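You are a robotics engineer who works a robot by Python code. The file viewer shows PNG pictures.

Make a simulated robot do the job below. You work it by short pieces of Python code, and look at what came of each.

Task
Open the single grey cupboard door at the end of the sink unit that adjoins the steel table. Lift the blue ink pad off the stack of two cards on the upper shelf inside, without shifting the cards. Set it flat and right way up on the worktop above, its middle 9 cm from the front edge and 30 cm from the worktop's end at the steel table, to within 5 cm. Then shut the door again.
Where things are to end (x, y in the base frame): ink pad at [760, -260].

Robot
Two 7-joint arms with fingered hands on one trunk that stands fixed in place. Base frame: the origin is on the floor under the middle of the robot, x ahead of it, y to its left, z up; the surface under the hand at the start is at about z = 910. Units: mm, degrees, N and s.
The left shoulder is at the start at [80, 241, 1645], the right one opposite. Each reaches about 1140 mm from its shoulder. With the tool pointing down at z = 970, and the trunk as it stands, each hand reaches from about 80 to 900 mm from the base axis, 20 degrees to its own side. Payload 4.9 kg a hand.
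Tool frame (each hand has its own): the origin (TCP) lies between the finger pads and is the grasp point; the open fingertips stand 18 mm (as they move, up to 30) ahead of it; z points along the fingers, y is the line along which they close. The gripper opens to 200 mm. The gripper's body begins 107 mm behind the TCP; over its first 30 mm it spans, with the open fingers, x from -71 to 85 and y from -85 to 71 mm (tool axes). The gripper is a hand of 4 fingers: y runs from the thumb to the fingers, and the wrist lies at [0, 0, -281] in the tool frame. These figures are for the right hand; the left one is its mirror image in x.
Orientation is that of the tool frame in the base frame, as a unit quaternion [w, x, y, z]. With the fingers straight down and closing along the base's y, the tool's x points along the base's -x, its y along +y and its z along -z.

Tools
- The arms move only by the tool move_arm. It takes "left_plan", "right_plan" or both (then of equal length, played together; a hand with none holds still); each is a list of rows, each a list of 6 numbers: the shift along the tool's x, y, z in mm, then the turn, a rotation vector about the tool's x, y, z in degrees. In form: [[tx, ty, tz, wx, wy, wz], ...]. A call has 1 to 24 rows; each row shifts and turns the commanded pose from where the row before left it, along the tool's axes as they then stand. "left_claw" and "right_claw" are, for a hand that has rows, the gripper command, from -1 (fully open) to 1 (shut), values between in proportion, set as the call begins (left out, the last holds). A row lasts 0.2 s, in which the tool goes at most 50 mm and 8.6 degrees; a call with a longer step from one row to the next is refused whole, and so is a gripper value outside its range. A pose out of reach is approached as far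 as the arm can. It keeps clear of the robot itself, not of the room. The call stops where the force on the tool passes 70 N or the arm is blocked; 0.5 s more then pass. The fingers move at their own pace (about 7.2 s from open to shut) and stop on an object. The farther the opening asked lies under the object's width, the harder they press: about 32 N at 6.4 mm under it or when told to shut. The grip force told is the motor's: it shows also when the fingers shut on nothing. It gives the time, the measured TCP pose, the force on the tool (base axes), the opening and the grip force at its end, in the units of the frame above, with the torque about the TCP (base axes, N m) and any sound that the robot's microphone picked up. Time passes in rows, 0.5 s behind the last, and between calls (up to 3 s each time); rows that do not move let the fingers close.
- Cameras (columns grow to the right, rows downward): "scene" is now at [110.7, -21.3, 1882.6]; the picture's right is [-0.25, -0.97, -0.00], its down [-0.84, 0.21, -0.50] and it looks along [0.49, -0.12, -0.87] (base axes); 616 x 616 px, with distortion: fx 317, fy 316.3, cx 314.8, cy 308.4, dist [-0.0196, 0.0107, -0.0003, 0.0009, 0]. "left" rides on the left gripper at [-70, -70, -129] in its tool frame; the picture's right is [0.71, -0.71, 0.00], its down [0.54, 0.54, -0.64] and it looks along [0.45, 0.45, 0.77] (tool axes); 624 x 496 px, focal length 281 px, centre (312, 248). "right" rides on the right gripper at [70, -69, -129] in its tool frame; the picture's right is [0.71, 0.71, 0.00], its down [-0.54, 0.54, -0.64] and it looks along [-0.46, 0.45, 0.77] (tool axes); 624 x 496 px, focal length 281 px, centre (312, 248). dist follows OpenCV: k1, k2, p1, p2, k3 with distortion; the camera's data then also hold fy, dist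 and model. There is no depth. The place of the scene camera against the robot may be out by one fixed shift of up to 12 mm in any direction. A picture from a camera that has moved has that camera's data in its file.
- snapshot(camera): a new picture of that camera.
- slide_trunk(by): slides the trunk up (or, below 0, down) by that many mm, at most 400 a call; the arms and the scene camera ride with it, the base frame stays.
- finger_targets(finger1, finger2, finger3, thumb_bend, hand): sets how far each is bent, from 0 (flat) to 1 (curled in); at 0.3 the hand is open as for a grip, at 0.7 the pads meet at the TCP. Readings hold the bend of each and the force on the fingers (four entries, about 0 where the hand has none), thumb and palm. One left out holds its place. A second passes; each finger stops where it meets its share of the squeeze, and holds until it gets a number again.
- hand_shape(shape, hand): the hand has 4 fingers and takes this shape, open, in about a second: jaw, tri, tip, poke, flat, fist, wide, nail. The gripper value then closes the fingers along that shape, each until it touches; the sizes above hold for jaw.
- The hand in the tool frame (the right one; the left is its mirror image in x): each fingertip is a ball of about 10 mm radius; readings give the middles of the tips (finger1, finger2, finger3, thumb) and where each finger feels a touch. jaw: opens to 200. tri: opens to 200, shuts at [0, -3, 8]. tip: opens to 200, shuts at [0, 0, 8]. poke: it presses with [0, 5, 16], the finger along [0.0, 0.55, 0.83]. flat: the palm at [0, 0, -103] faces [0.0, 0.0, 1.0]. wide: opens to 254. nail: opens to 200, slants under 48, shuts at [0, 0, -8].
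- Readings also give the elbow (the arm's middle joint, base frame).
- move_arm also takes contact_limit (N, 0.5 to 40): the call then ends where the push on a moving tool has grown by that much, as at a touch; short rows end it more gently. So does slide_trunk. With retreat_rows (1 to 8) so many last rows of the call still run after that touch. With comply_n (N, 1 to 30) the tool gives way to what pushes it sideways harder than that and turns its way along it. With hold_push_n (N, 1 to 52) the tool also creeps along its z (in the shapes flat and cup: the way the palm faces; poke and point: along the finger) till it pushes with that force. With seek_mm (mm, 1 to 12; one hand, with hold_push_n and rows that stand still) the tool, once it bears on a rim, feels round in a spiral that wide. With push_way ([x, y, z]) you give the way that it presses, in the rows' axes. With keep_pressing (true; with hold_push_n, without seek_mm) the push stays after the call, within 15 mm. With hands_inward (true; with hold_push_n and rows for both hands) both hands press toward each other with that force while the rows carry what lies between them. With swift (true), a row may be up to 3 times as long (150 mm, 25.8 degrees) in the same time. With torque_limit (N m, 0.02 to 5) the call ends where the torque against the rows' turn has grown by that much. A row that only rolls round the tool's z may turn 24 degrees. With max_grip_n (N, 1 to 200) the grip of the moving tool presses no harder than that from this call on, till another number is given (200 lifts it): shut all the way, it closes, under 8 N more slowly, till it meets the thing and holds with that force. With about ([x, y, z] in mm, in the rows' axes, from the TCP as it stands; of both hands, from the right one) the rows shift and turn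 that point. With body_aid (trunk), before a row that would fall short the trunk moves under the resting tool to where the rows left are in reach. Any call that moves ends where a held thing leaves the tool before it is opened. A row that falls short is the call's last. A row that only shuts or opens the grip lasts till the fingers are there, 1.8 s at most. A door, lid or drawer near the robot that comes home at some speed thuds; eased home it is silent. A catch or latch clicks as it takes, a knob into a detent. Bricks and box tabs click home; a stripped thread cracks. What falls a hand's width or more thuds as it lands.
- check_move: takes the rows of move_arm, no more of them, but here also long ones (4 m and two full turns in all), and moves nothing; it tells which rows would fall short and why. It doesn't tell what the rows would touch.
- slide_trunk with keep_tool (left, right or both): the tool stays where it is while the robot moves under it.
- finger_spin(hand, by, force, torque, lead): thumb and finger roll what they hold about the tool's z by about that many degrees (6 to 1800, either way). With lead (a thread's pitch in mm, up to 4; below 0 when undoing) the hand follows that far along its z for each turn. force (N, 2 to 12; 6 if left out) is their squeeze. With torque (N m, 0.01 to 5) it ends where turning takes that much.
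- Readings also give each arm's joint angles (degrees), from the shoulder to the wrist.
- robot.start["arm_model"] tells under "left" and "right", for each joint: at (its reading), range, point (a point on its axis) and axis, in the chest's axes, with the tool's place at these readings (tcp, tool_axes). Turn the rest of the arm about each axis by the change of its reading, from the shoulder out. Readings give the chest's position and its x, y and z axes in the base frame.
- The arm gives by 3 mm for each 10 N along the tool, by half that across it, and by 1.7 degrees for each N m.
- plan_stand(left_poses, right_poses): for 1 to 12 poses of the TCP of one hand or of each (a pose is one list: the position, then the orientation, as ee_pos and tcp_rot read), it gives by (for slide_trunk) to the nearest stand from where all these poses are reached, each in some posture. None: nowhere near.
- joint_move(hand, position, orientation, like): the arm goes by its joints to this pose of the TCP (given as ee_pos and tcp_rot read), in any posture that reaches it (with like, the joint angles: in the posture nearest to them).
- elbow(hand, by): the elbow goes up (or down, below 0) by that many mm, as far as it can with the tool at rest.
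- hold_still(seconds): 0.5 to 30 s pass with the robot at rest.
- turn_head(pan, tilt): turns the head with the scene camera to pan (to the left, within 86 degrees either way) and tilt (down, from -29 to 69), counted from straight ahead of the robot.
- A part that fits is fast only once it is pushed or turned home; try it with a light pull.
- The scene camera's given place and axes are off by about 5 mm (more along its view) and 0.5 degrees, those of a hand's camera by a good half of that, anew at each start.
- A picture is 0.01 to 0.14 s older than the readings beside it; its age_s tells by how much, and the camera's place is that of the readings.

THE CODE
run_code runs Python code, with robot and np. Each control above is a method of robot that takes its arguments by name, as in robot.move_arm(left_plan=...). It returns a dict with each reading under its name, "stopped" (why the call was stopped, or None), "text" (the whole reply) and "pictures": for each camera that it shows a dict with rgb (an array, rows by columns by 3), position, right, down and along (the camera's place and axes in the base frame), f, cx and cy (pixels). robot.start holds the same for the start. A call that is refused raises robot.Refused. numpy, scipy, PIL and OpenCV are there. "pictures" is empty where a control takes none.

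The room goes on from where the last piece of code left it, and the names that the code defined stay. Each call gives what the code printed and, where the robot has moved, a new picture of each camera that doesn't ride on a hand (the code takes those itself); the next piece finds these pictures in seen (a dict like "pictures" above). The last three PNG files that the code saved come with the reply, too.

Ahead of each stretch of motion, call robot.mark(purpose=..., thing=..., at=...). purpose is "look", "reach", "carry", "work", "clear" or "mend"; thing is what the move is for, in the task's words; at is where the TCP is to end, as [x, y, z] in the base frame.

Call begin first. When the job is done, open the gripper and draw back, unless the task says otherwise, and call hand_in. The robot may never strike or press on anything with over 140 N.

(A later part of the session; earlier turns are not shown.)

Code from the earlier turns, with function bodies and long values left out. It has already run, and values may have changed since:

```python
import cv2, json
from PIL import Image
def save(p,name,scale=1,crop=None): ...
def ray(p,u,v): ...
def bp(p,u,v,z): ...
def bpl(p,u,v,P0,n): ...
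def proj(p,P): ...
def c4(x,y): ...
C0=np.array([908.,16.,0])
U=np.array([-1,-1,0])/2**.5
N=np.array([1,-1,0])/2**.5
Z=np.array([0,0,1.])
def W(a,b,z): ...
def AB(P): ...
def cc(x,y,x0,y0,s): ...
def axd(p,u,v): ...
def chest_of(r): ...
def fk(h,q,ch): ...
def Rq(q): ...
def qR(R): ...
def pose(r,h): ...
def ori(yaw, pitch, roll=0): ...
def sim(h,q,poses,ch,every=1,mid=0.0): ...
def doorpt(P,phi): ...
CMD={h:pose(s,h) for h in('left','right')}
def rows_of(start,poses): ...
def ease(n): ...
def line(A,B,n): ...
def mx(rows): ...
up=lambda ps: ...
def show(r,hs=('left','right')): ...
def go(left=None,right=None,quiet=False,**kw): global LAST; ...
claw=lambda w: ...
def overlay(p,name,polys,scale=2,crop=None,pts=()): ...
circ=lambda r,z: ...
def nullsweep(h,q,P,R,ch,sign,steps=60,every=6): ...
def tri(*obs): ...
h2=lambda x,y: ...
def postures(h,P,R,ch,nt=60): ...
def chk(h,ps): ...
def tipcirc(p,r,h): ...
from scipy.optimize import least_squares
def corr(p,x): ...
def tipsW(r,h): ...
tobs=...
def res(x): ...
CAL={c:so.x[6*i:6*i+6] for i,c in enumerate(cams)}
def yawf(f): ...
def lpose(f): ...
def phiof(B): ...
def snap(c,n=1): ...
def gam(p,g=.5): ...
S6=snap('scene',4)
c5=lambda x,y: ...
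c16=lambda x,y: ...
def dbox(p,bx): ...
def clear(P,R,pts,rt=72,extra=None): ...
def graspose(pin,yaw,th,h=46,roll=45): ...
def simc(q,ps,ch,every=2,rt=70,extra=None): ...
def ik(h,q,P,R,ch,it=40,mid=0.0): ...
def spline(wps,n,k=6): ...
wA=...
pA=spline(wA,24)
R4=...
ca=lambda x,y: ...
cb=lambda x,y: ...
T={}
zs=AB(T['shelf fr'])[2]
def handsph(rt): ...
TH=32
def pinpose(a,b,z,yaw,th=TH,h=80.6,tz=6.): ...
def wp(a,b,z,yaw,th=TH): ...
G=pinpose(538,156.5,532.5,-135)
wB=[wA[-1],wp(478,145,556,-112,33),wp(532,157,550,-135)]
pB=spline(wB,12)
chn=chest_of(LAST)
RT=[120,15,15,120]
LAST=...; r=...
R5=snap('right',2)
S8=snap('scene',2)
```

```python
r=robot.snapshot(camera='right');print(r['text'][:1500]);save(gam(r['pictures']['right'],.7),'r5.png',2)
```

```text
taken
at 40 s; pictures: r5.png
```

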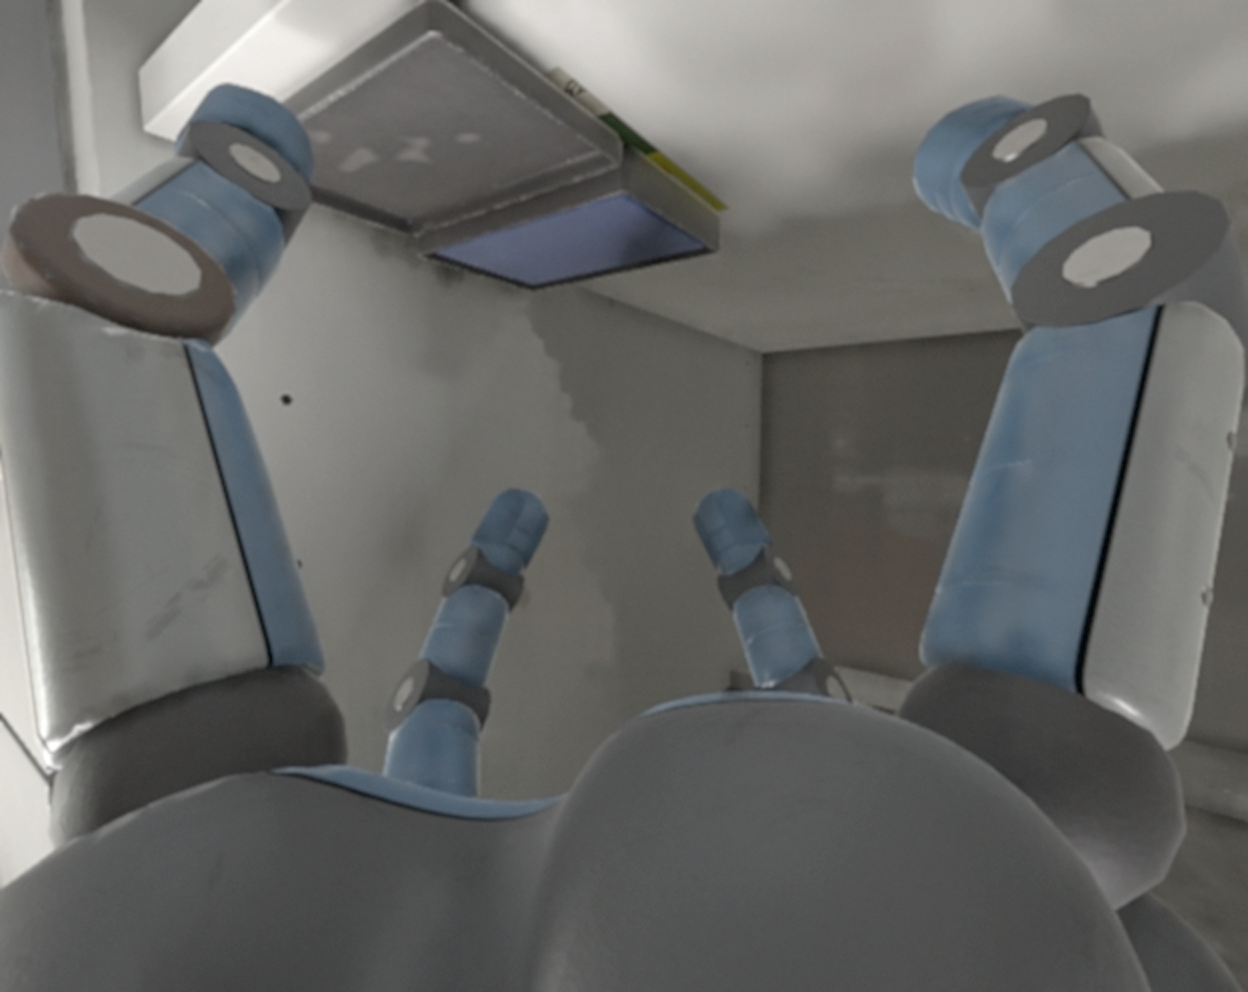

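```python
r=robot.hold_still(seconds=0.5);LAST=r;show(r,['right'])
```

```text
t 40.9 stopped None chest [1.8, 1.5, 1085.7]
right P [ 670.2 -415.6  621.9] AB [473.3 137.  621.9] dP [-4.5 -0.3  1.9] dR [-0.2  0.   0.2] F [-1.1, 0.3, -0.4] T [0.01, -0.02, 0.02] w 152.1 g 0.0
   q [16.1, 15.9, -26.1, 97.9, -50.1, -103.7, 27.7] elbAB [ 675.4 -274.   667.1] bend [0.27, 0.61, 0.61, 0.31] ff [0.0, 0.0, 0.0, 0.1, 0.0, 0.1] tips [[114.2, 0.2, 4.3], [-0.2, 29.9, 12.5], [-29.7, -0.3, 12.7], [-0.2, -121.9, 2.5]]
{'left_mean force': [-5.64, 3.19, 0.85], 'left_touch': [None, None, None, [-5.2, -18.8, -18.2]], 'right_mean force': [0.2, 0.1, -0.09]}
at 41 s; pictures: scene
```

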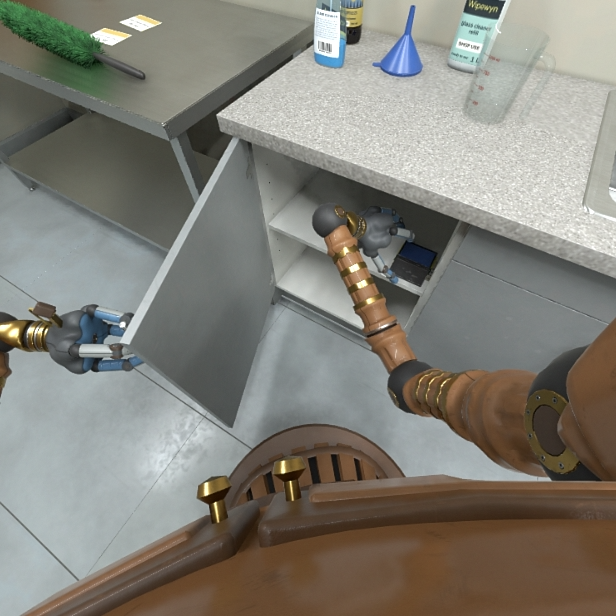

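```python
CMD['right']=(pose(LAST,'right')[0],CMD['right'][1])
wB=[tuple(AB(CMD['right'][0]))+(-80,35,45),wp(478,145,556,-112,33),wp(530,157,550,-135)]
pB=spline(wB,12);t=chk('right',pB+[G]);print(mx(rows_of(CMD['right'],pB)),t)
if t.startswith('every'):
    r=go(right=pB,max_grip_n=12)
    R6=snap('right',4);rR6=LAST;save(gam(R6,.7),'r6.png',2)
    S9=snap('scene',3);save(gam(S9,.6),'s9.png',7,(330,180,480,330))
```

```text
(np.float64(13.689377384000627), np.float64(5.618926238389578)) every row is in reach
t 43.7 stopped None chest [4.1, 1.4, 1085.6]
right P [ 618.8 -496.   619.8] AB [566.5 157.5 619.8] dP [ 1.2  0.4 -1.7] dR [-0.  0. -0.] F [0.3, 0.1, 0.2] T [0.0, -0.01, 0.03] w 157.2 g 0.1
   q [-10.8, 39.2, 33.9, 63.1, -78.4, -115.2, 53.3] elbAB [ 525.7 -211.4  758.3] bend [0.25, 0.67, 0.67, 0.26] ff [0.0, 0.0, 0.1, 0.0, 0.0, 0.0] tips [[118.0, 0.3, 4.5], [-0.6, 16.6, 8.8], [-17.4, -0.5, 7.9], [-0.6, -125.8, 0.6]]
{'left_touch': [None, None, None, [-5.4, -18.8, -18.8]], "right joints allow a turn about the tool's z of": [120.0, -220.0]}
at 44 s; pictures: scene, r6.png, s9.png
```

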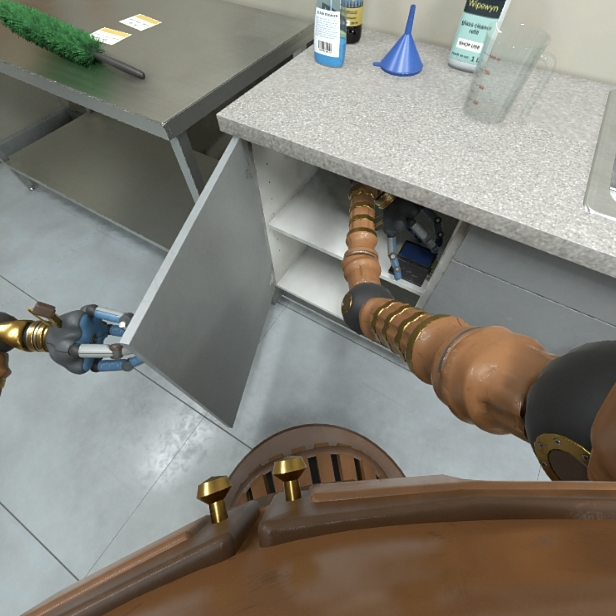

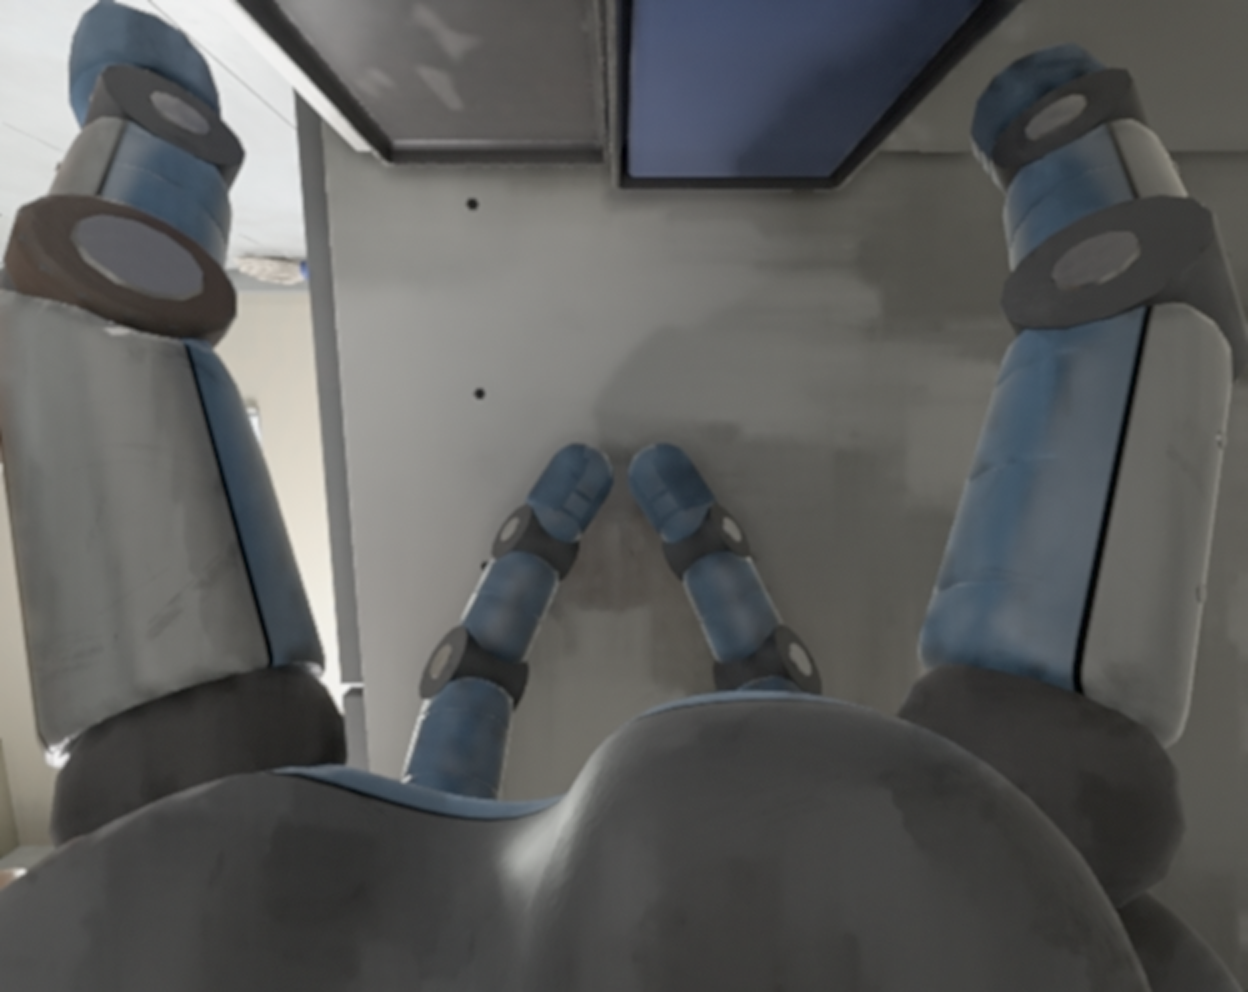

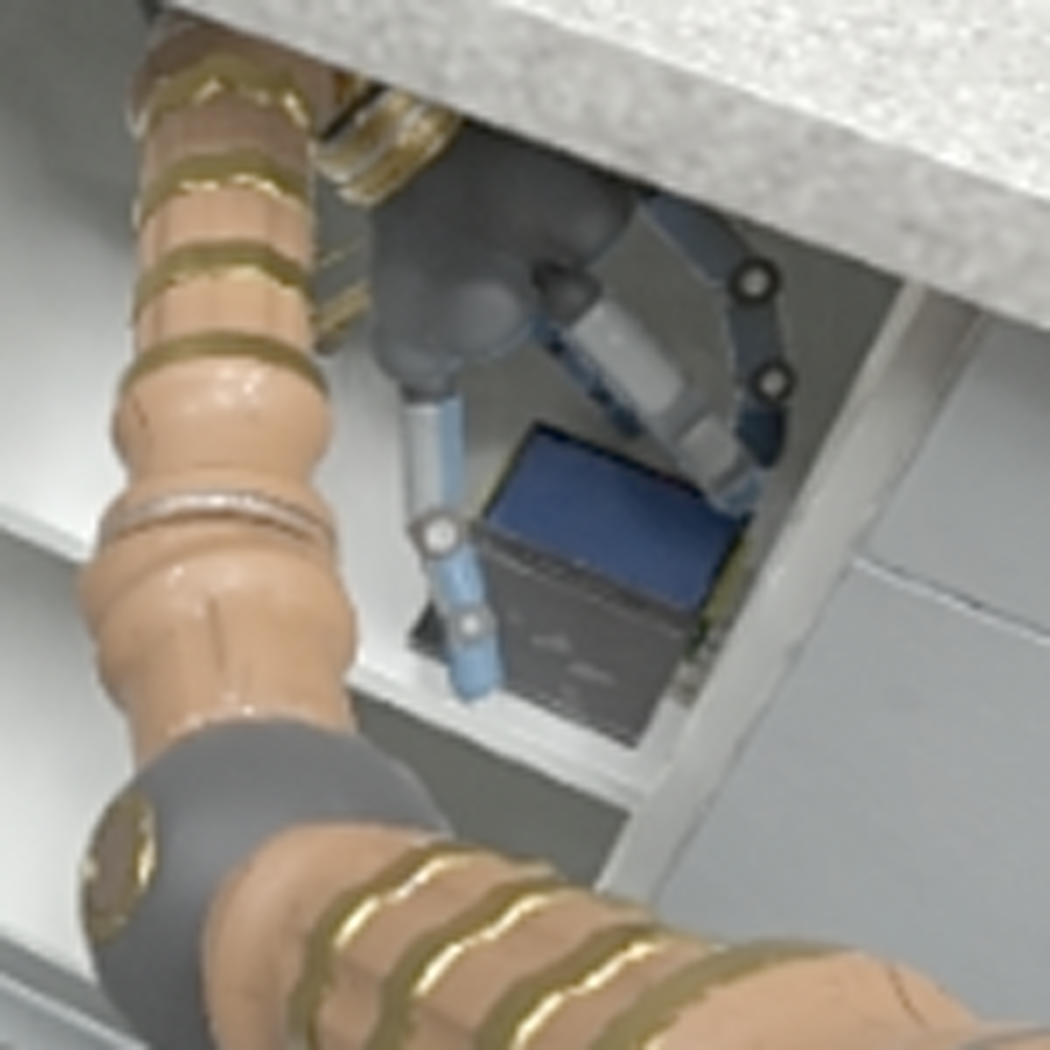

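```python
def padpts(x):
    a,b,z,yw,w,db,dl,hb,hl=x;c,s_=np.cos(np.radians(yw)),np.sin(np.radians(yw))
    f=lambda da,dd,dz:W(a+c*da-s_*dd,b+s_*da+c*dd,z+dz)
    return dict(blt=f(-w/2,db,hb),blb=f(-w/2,db,0),brt=f(w/2,db,hb),flt=f(-w/2,0,hb),frt=f(w/2,0,hb),flb=f(-w/2,0,0),lfl=f(-w/2,-dl,hl),lfr=f(w/2,-dl,hl),lfrb=f(w/2,-dl,0),lflb=f(-w/2,-dl,0),lbl=f(-w/2,-1,hl),lbr=f(w/2,-1,hl))
c7=lambda x,y:cc(x,y,330,180,7)
ob=[('right',R4['raw'],k,u) for k,u in dict(blt=ca(1278,1003),blb=ca(1282,848),brt=ca(535,1158),flt=ca(892,757),lfl=ca(128,115),lfr=cb(400,598),lfrb=cb(388,520),lbl=ca(880,660),frt=h2(420,256)).items()]
ob+=[('right',R6['raw'],k,h2(*u)) for k,u in dict(frt=(617,189),brt=(839,190),lfr=(386,166),lbr=(607,164)).items()]
ob+=[('scene',S6['raw'],k,c16(*u)) for k,u in dict(blt=(408,155),brt=(840,352),lflb=(138,635),lfrb=(598,852)).items()]
ob+=[('scene',S9['raw'],k,c7(*u)) for k,u in dict(blt=(536,422),lflb=(408,648),lfrb=(636,747)).items()]
lines_=[('right',R6['raw'],'blt','brt',h2(1024,2)),('right',R6['raw'],'lfl','lfr',h2(234,2))]
def res(x):
    cx={'right':x[9:15],'scene':x[15:21]};Pp=padpts(x[:9]);o=[]
    o+=list((cx['right']-CAL['right'])/[2,2,2,.25,.25,.25])+list((cx['scene']-CAL['scene'])/[4,4,4,.3,.3,.3])
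    for p,c,uv in tobs['right']: o+=list((proj(corr(p,cx['right']),c)-uv)/1.2)
    for c,p,k,u in ob: o+=list((proj(corr(p,cx[c]),Pp[k])-np.array(u))/(1 if c=='right' else .6))
    for c,p,k1,k2,u in lines_:
        A_,B_=proj(corr(p,cx[c]),Pp[k1]),proj(corr(p,cx[c]),Pp[k2]);d=(B_-A_)/np.linalg.norm(B_-A_);v=np.array(u)-A_;o.append(d[0]*v[1]-d[1]*v[0])
    return o
so=least_squares(res,np.r_[538,157,522,0,106,70,71,15,8,CAL['right'],CAL['scene']]);X=so.x;print(so.cost,X[:9],X[9:15],X[15:])
Pp=padpts(X[:9]);p=corr(R6['raw'],X[9:15]);p['rgb']=gam(R6,.7)['rgb']
overlay(p,'r6.png',[([Pp[k] for k in('blt','brt','frt','flt')],(0,255,0)),([Pp[k] for k in('lfl','lfr','lbr')],(0,255,0))]+tipcirc(p,rR6,'right'))
print([AB(t) for t in tipsW(rR6,'right')])
print('wall/shelf',AB(bp(p,*h2(920,153),X[2]-1)),AB(bp(p,*h2(355,152),X[2]-1)),AB(bp(p,*h2(207,2),X[2]-1)))
```

```text
21.82111065655218 [537.1 155.4 524.4   0.5 106.9  70.   69.8  15.3   7.8] [ 0.6  4.6 -0.4 -0.2  0.2 -0.2] [ 0.6  5.   5.   0.2  0.  -0.1]
right [118.0, 0.3, 4.5] [1040.7  100.4]
right [-0.6, 16.6, 8.8] [655.2 469.3]
right [-17.4, -0.5, 7.9] [578.2 470.4]
right [-0.6, -125.8, 0.6] [134.5  61.5]
[array([526.3, 241.2, 546.8]), array([580.4, 168.9, 625.5]), array([579.6, 144.9, 625.8]), array([520.2,  68.2, 544.4])]
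wall/shelf [603.4 256.1 523.4] [605.1  70.5 523.4] [537.3  71.3 523.4]
at 44 s; pictures: r6.png
```

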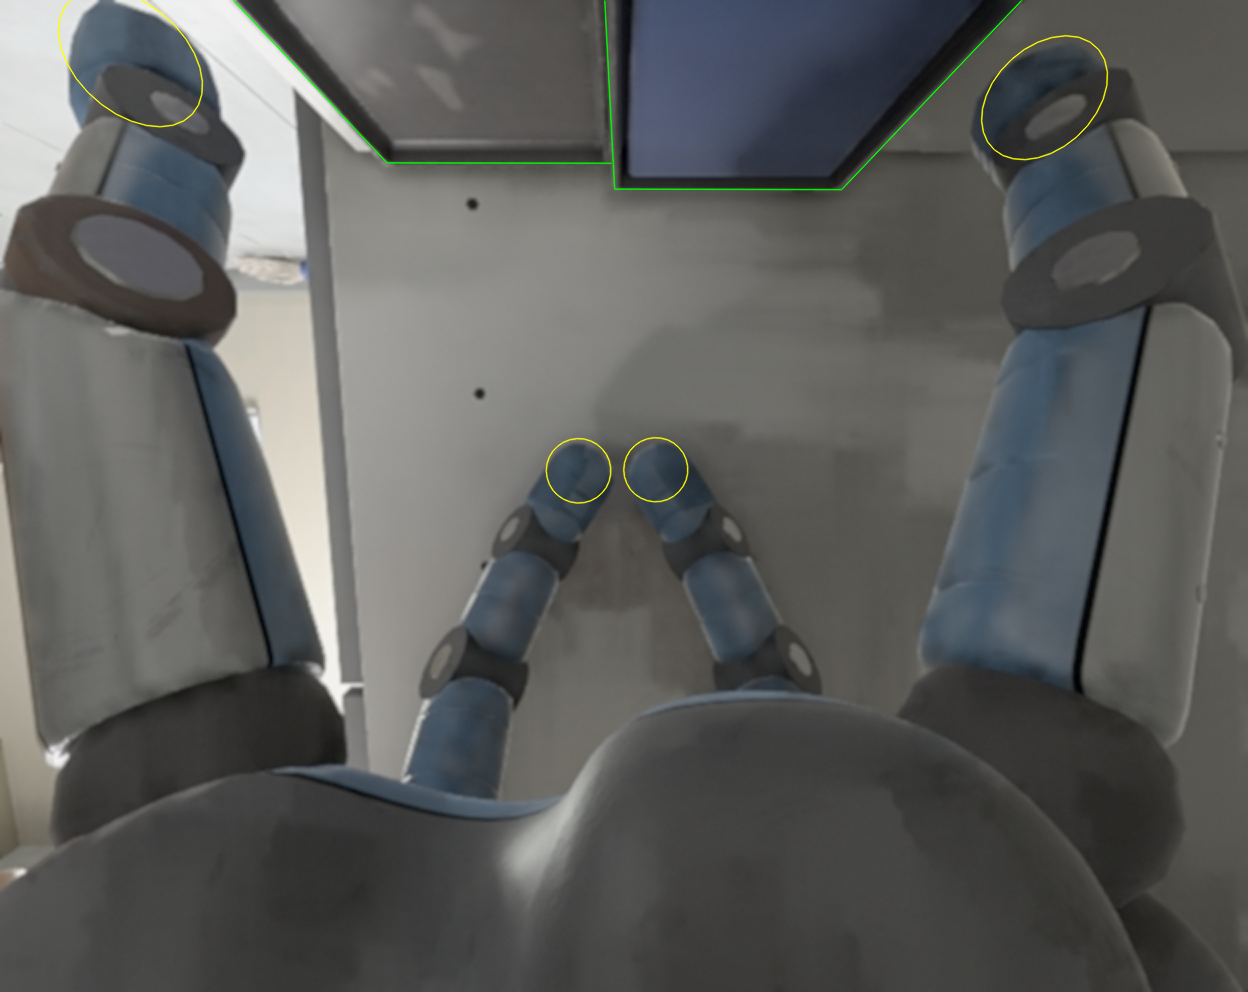

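```python
CAL['right']=X[9:15];CAL['scene']=X[15:21];PAD=X[:9].copy()
r=robot.finger_targets(finger1=0.26,thumb_bend=0.27,hand='right');LAST=r;show(r,['right'])
tp=[AB(t) for t in tipsW(r,'right')];print(tp)
if 70<tp[3][1]<74.5 and tp[0][1]>237.5:
    P,R=CMD['right']
    ps=[(P+7.5*U*t-8*Z*t,R) for t in(.3,.7,1)];ps+=[(ps[-1][0]-k*Z,R) for k in range(1,11)]
    r=go(right=ps,contact_limit=2.0)
    print([AB(t) for t in tipsW(r,'right')])
    R7=snap('right',2);save(gam(R7,.7),'r7.png',2)
    S10=snap('scene',3);save(gam(S10,.6),'s10.png',7,(330,180,480,330))
```

```text
t 44.6 stopped None chest [4.0, 1.4, 1085.6]
right P [ 618.8 -496.2  619.9] AB [566.7 157.7 619.9] dP [ 1.2  0.2 -1.6] dR [-0.1  0.1  0.1] F [0.3, 0.9, 0.0] T [0.01, -0.02, -0.01] w 153.8 g 0.2
   q [-10.8, 39.2, 33.8, 63.2, -78.4, -115.2, 53.3] elbAB [ 525.7 -211.4  758.3] bend [0.26, 0.67, 0.67, 0.28] ff [0.0, 0.0, 0.0, 0.0, 0.1, 0.1] tips [[116.1, 0.2, 6.3], [-0.6, 16.6, 8.8], [-17.4, -0.5, 7.9], [0.1, -122.8, 3.2]]
{'left_mean force': [-5.52, 3.34, 1.36], 'left_touch': [None, None, None, [-5.7, -18.8, -17.4]], 'right_mean force': [0.11, 0.2, -0.05]}
[array([528.6, 239.8, 547. ]), array([580.5, 169. , 625.6]), array([579.7, 145.1, 625.9]), array([523.7,  70.8, 544.4])]
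t 48.0 stopped stopped in row 13 (right hand): the force on the tool changed by as much as was asked; the commanded pose now lies on the row's line, as far along as the tool got chest [4.1, 1.5, 1085.9]
right P [ 612.6 -502.1  604.9] AB [575.2 157.5 604.9] dP [ 0.3 -0.4  1.4] dR [-0.1 -0.2  0.2] F [-0.9, -0.2, 3.8] T [0.06, 0.0, 0.08] w 157.3 g 2.0
   q [-17.6, 42.4, 50.4, 62.7, -88.2, -107.4, 53.4] elbAB [ 495.5 -227.4  774.2] bend [0.26, 0.67, 0.67, 0.28] ff [1.7, 0.1, 0.1, 0.1, 1.9, 0.1] tips [[117.6, 0.0, 4.1], [-0.6, 16.6, 8.8], [-17.4, -0.5, 7.9], [0.0, -126.7, 1.2]]
{'left_touch': [None, None, None, [-4.8, -18.1, -17.9]], 'right_touch': [[125.0, -5.9, 12.8], None, None, [5.9, -130.9, 4.9]], "right joints allow a turn about the tool's z of": [110.0, -220.0], 'stopped in row 13 (right hand)': "the force on the tool changed by as much as was asked; the commanded pose now lies on the row's line, as far along as the tool got"}
[array([534.2, 240.7, 532.5]), array([589.1, 168.8, 610.6]), array([588.3, 144.8, 610.8]), array([529. ,  67.9, 528.1])]
at 48 s; pictures: scene, r7.png, s10.png
```

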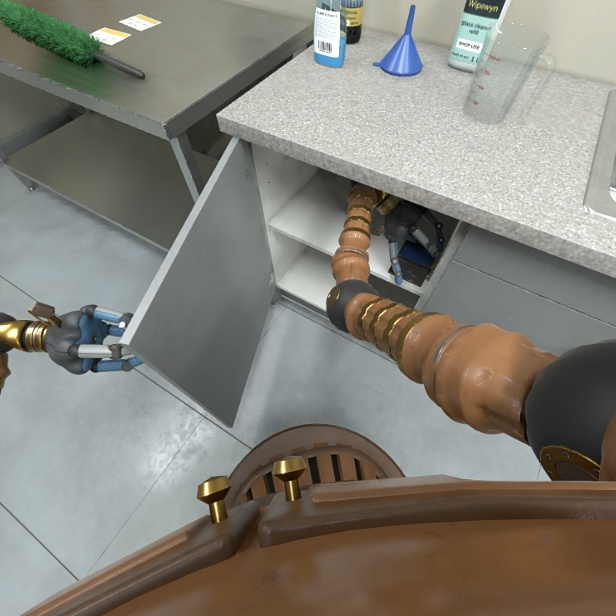

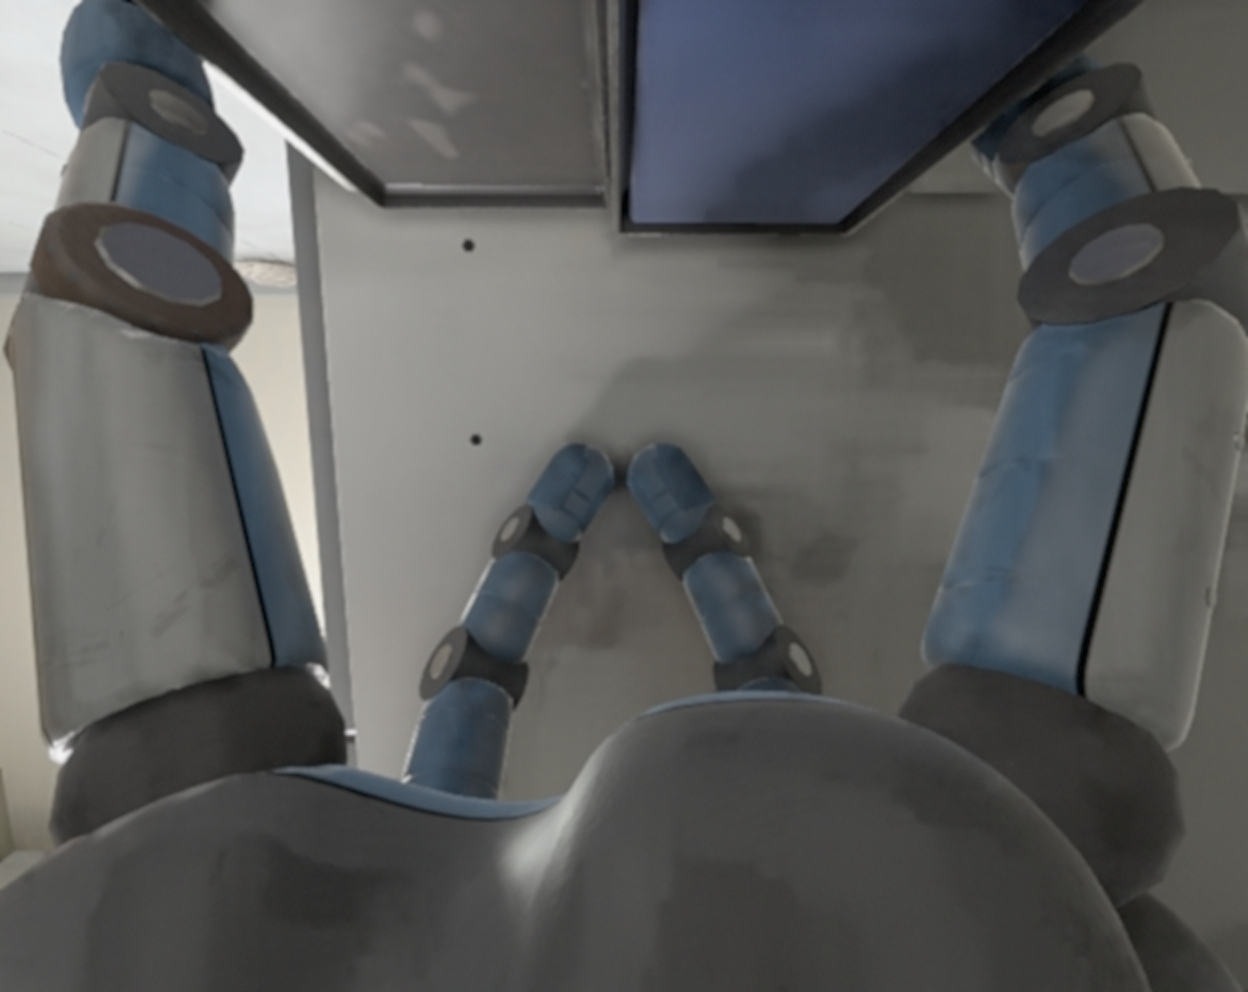

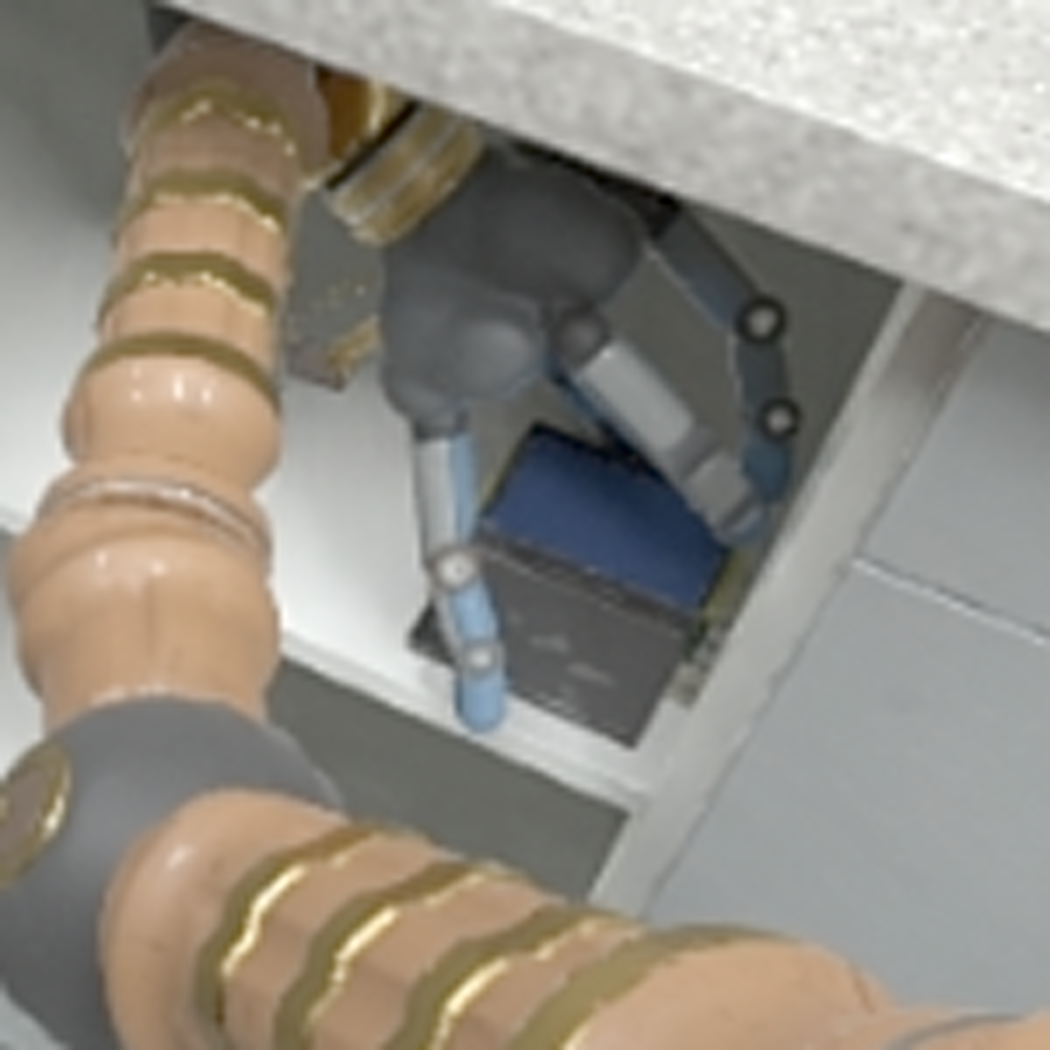

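```python
CMD['right']=(pose(LAST,'right')[0],CMD['right'][1])
r=robot.finger_targets(finger1=0.37,thumb_bend=0.37,hand='right');LAST=r;show(r,['right'])
print([AB(t) for t in tipsW(r,'right')])
R8=snap('right',2);save(gam(R8,.7),'r8.png',2)
S11=snap('scene',3);save(gam(S11,.6),'s11.png',7,(330,180,480,330))
```

```text
t 49.2 stopped None chest [4.6, 1.3, 1085.9]
right P [ 613.6 -501.4  602.5] AB [574.  157.7 602.5] dP [ 1.   0.7 -2.4] dR [-0.1 -0.1  0.1] F [0.1, 0.1, -0.1] T [0.03, 0.01, -0.04] w 147.3 g 1.4
   q [-17.6, 42.3, 50.4, 62.6, -88.3, -107.4, 53.6] elbAB [ 495.5 -227.4  774.2] bend [0.32, 0.67, 0.67, 0.33] ff [1.7, 0.0, 0.0, 0.1, 1.7, 0.0] tips [[105.1, 0.1, 8.3], [-0.6, 16.6, 8.8], [-17.4, -0.5, 7.9], [0.5, -123.3, 1.0]]
{'left_mean force': [-1.14, 0.43, -1.01], 'left_touch': [None, None, None, [-5.2, -20.7, -17.4]], 'right_mean force': [0.01, 0.35, 0.65], 'right_touch': [[99.7, -6.4, 4.4], None, None, [7.8, -118.4, 0.3]]}
[array([541.6, 232.2, 535.3]), array([587.9, 169. , 608.2]), array([587.1, 145. , 608.4]), array([528.6,  71. , 527.5])]
at 49 s; pictures: scene, r8.png, s11.png
```

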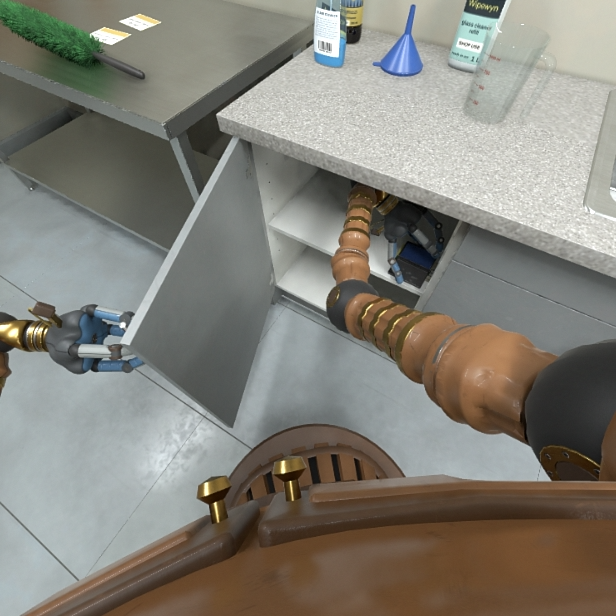

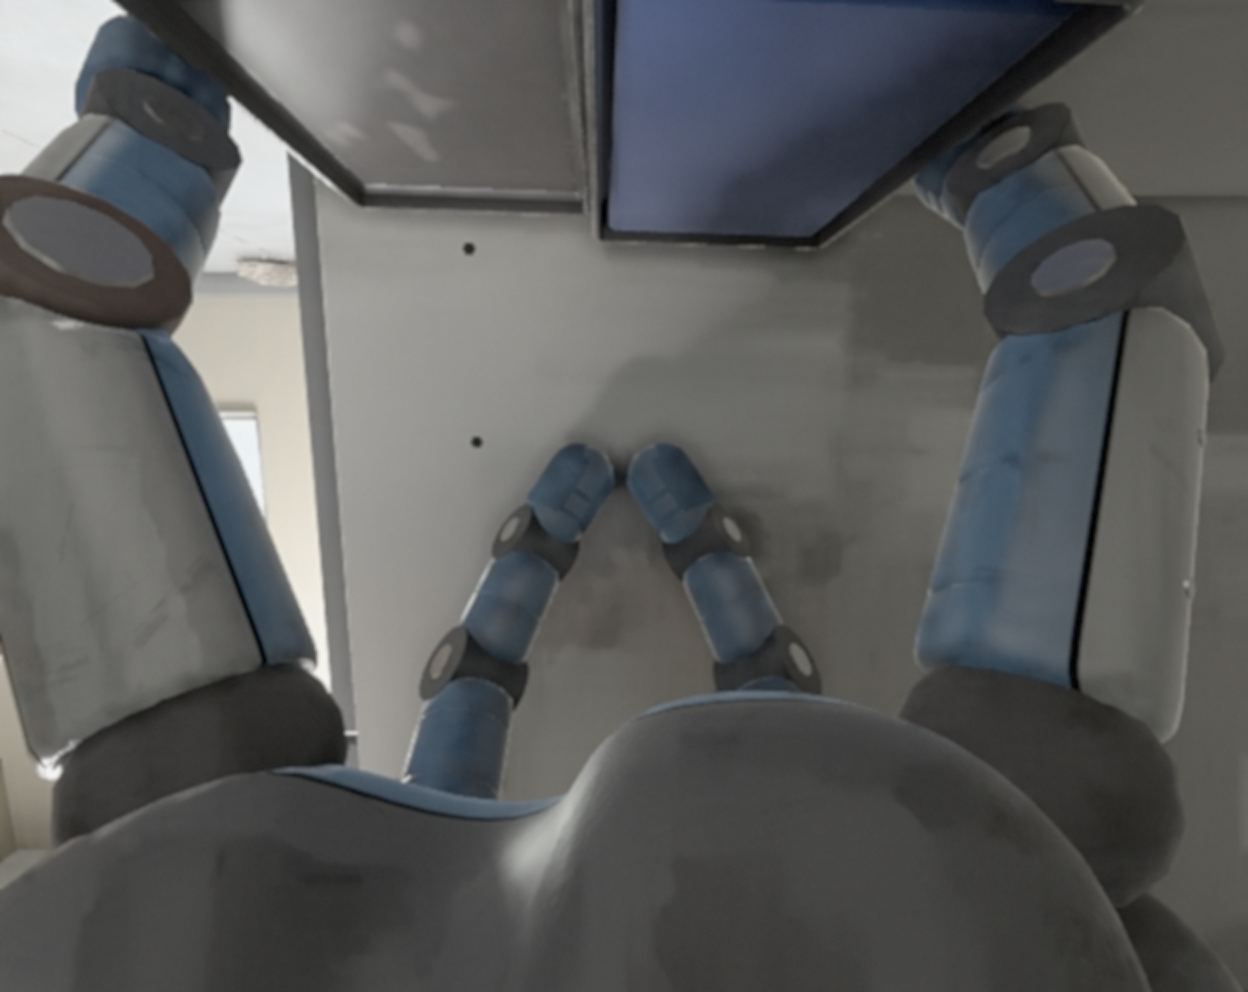

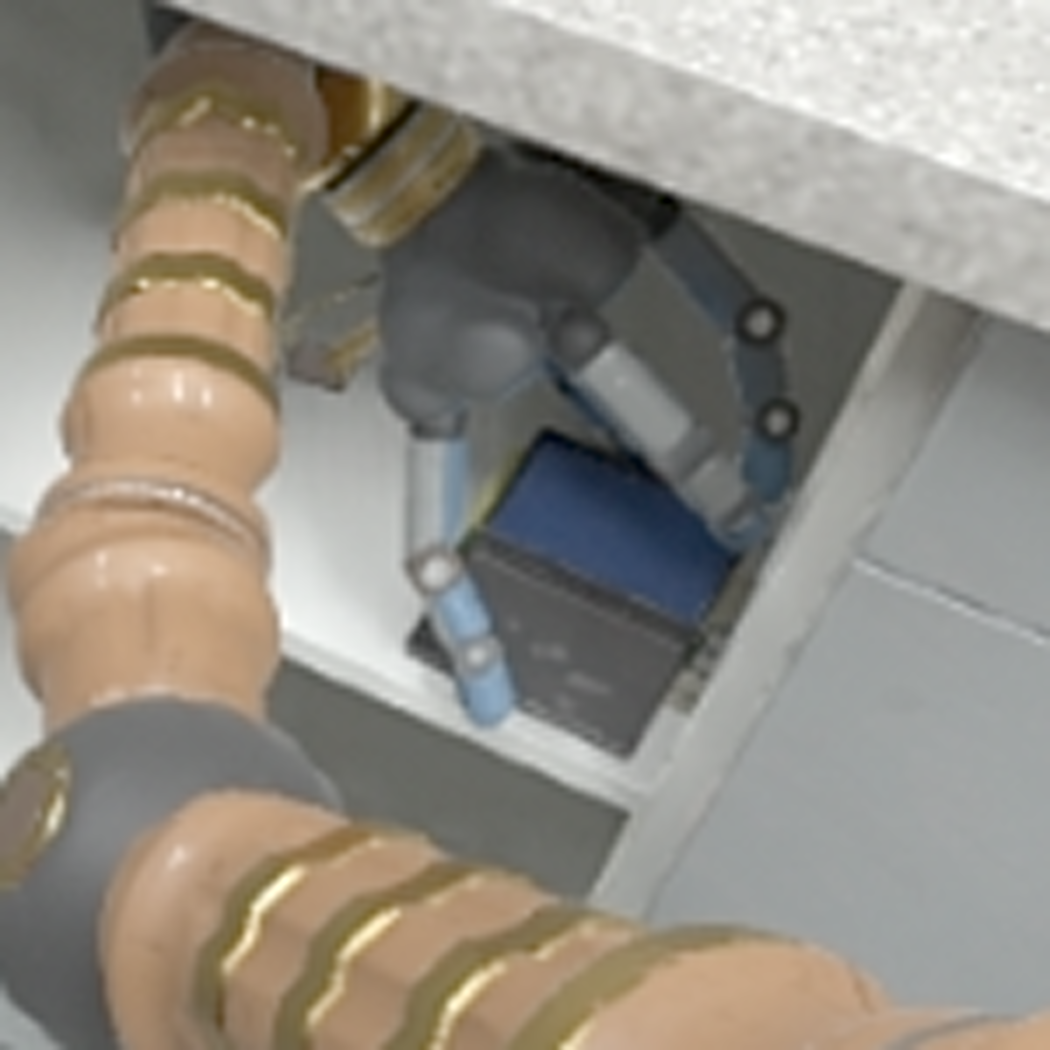

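```python
def rect(p,z,a0=465,a1=625,b0=55,b1=250,sc=4,g=.5):
    aa,bb=np.meshgrid(np.arange(a0,a1,1/sc),np.arange(b1,b0,-1/sc))
    P=C0+aa[...,None]*U+bb[...,None]*N+z*Z;q=P.reshape(-1,3)-p['position']
    c=np.stack([q@p['right'],q@p['down'],q@p['along']],1);fx=p['f'];K=np.array([[fx,0,p['cx']],[0,p.get('fy',fx),p['cy']],[0,0,1]])
    d=np.array(p['dist'],float) if p.get('dist') is not None else np.zeros(5)
    uv=cv2.projectPoints(c,np.zeros(3),np.zeros(3),K,d)[0].reshape(aa.shape+(2,)).astype(np.float32);uv[(c[:,2]<5).reshape(aa.shape)]=-9
    im=cv2.remap(gam(p,g)['rgb'].astype(np.uint8),uv[...,0],uv[...,1],cv2.INTER_CUBIC)
    for b in range(60,b1,20): cv2.line(im,(0,int((b1-b)*sc)),(12,int((b1-b)*sc)),(255,0,0),1);cv2.line(im,(im.shape[1]-45,int((b1-b)*sc)),(im.shape[1],int((b1-b)*sc)),(255,0,0),1);cv2.putText(im,str(b),(2,int((b1-b)*sc)-2),0,.4,(255,0,0))
    return im
Image.fromarray(np.hstack([rect(S10,521),rect(S11,521)])).save('cmp.png')
d=np.clip(128+4*(S11['rgb']-S10['rgb']),0,255);save(d,'d.png',14,(380,228,450,298))
```

```text
at 49 s; pictures: cmp.png, d.png
```

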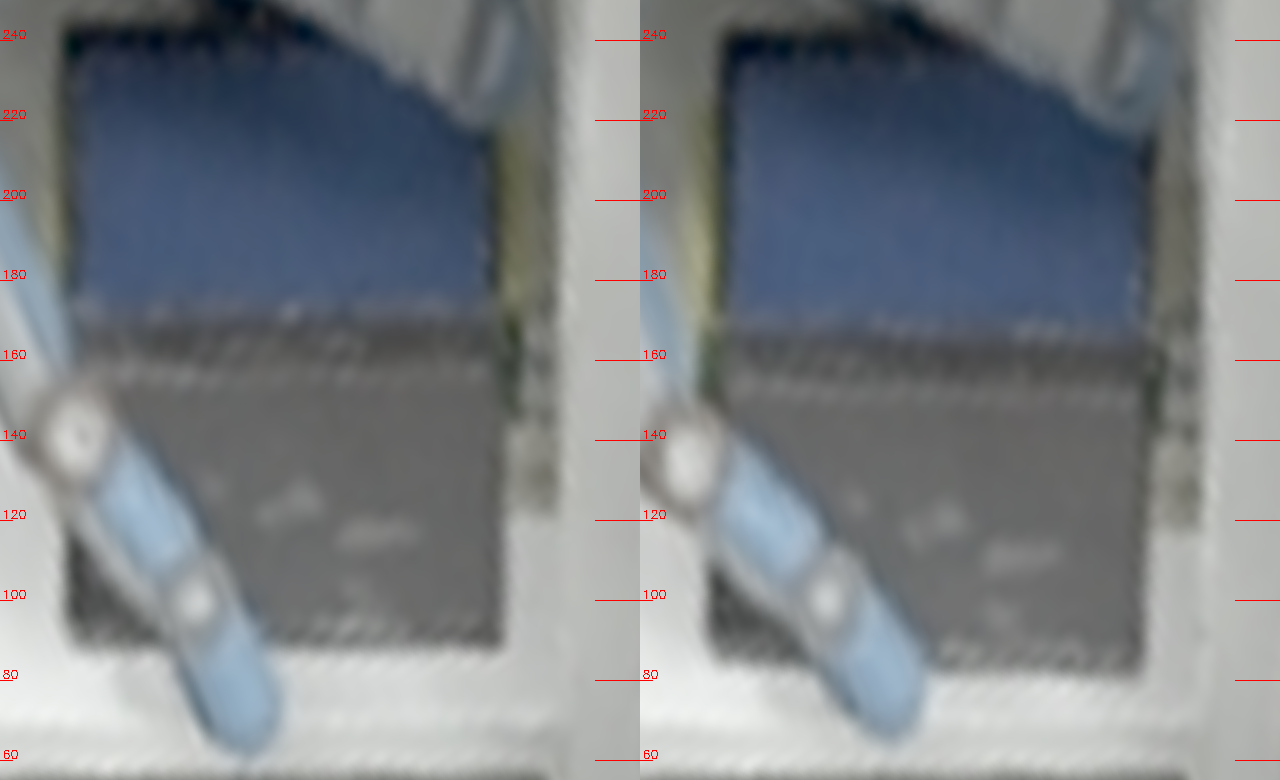

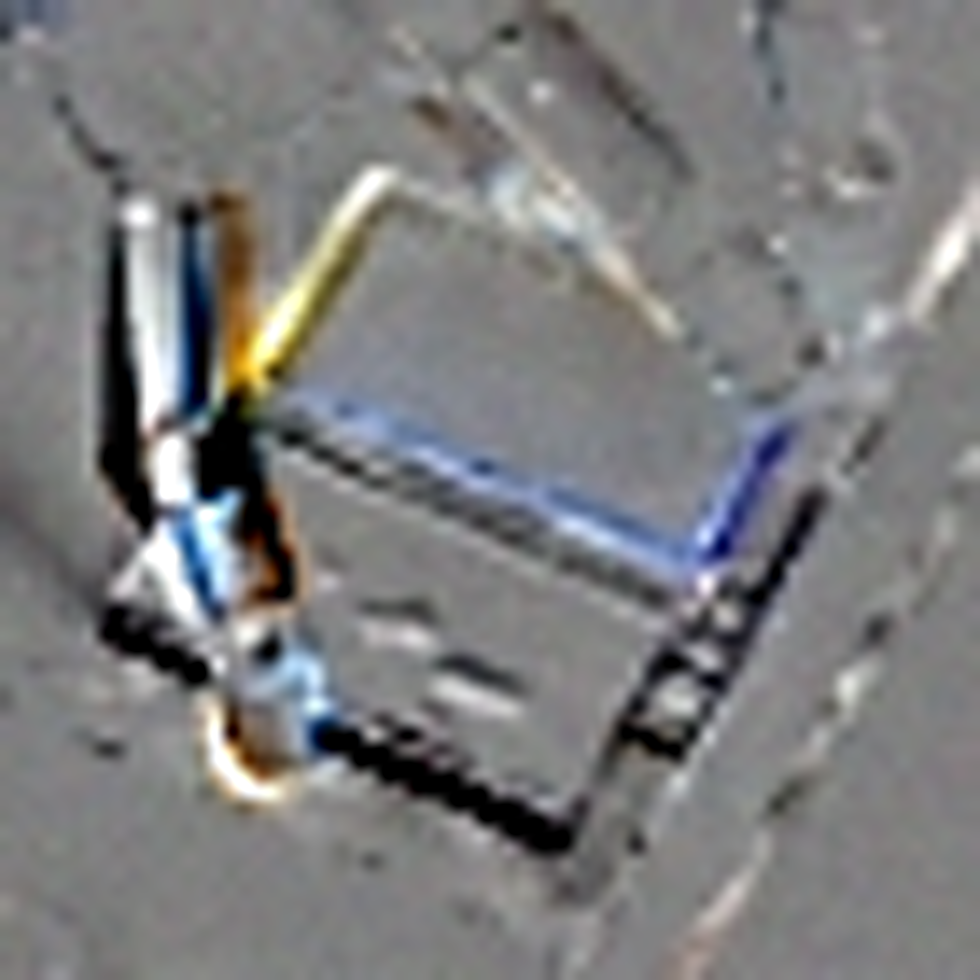

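```python
robot.mark(purpose='carry',thing='blue ink pad',at=[float(x) for x in pinpose(300,90,918,-45)[0]])
P,R=CMD['right']
ps=[(P+8*Z,R),(P+16*Z,R),(P+22*Z-2*U,R),(P+24*Z-4*U,R)]
r=go(right=ps)
print([AB(t) for t in tipsW(r,'right')])
R9=snap('right',2);rR9=LAST;save(gam(R9,.7),'r9.png',2)
S12=snap('scene',3);save(gam(S12,.6),'s12.png',7,(330,180,480,330))
```

```text
t 50.2 stopped stopped in row 3 (right hand): the held thing left the tool; the commanded pose is now the measured one chest [4.9, 1.3, 1086.8]
right P [ 613.4 -499.5  624.1] AB [572.8 156.2 624.1] dP [-2.  -0.2 -4.8] dR [-0.1 -0.1  0.1] F [-0.5, -0.1, -0.2] T [0.04, -0.04, -0.02] w 143.0 g 0.0
   q [-19.6, 44.1, 53.8, 64.9, -91.8, -106.6, 51.3] elbAB [ 485.6 -230.7  781.6] bend [0.33, 0.67, 0.67, 0.33] ff [0.0, 0.0, 0.1, 0.0, 0.1, 0.1] tips [[101.9, -0.1, 9.9], [-0.6, 16.6, 8.8], [-17.4, -0.5, 7.9], [0.2, -121.9, 2.2]]
{"right joints allow a turn about the tool's z of": [120.0, -220.0], 'stopped in row 3 (right hand)': 'the held thing left the tool; the commanded pose is now the measured one'}
[array([542.9, 228.3, 557.9]), array([586.7, 167.5, 629.8]), array([585.9, 143.5, 630. ]), array([529.1,  70.3, 549.5])]
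at 50 s; pictures: scene, r9.png, s12.png
```

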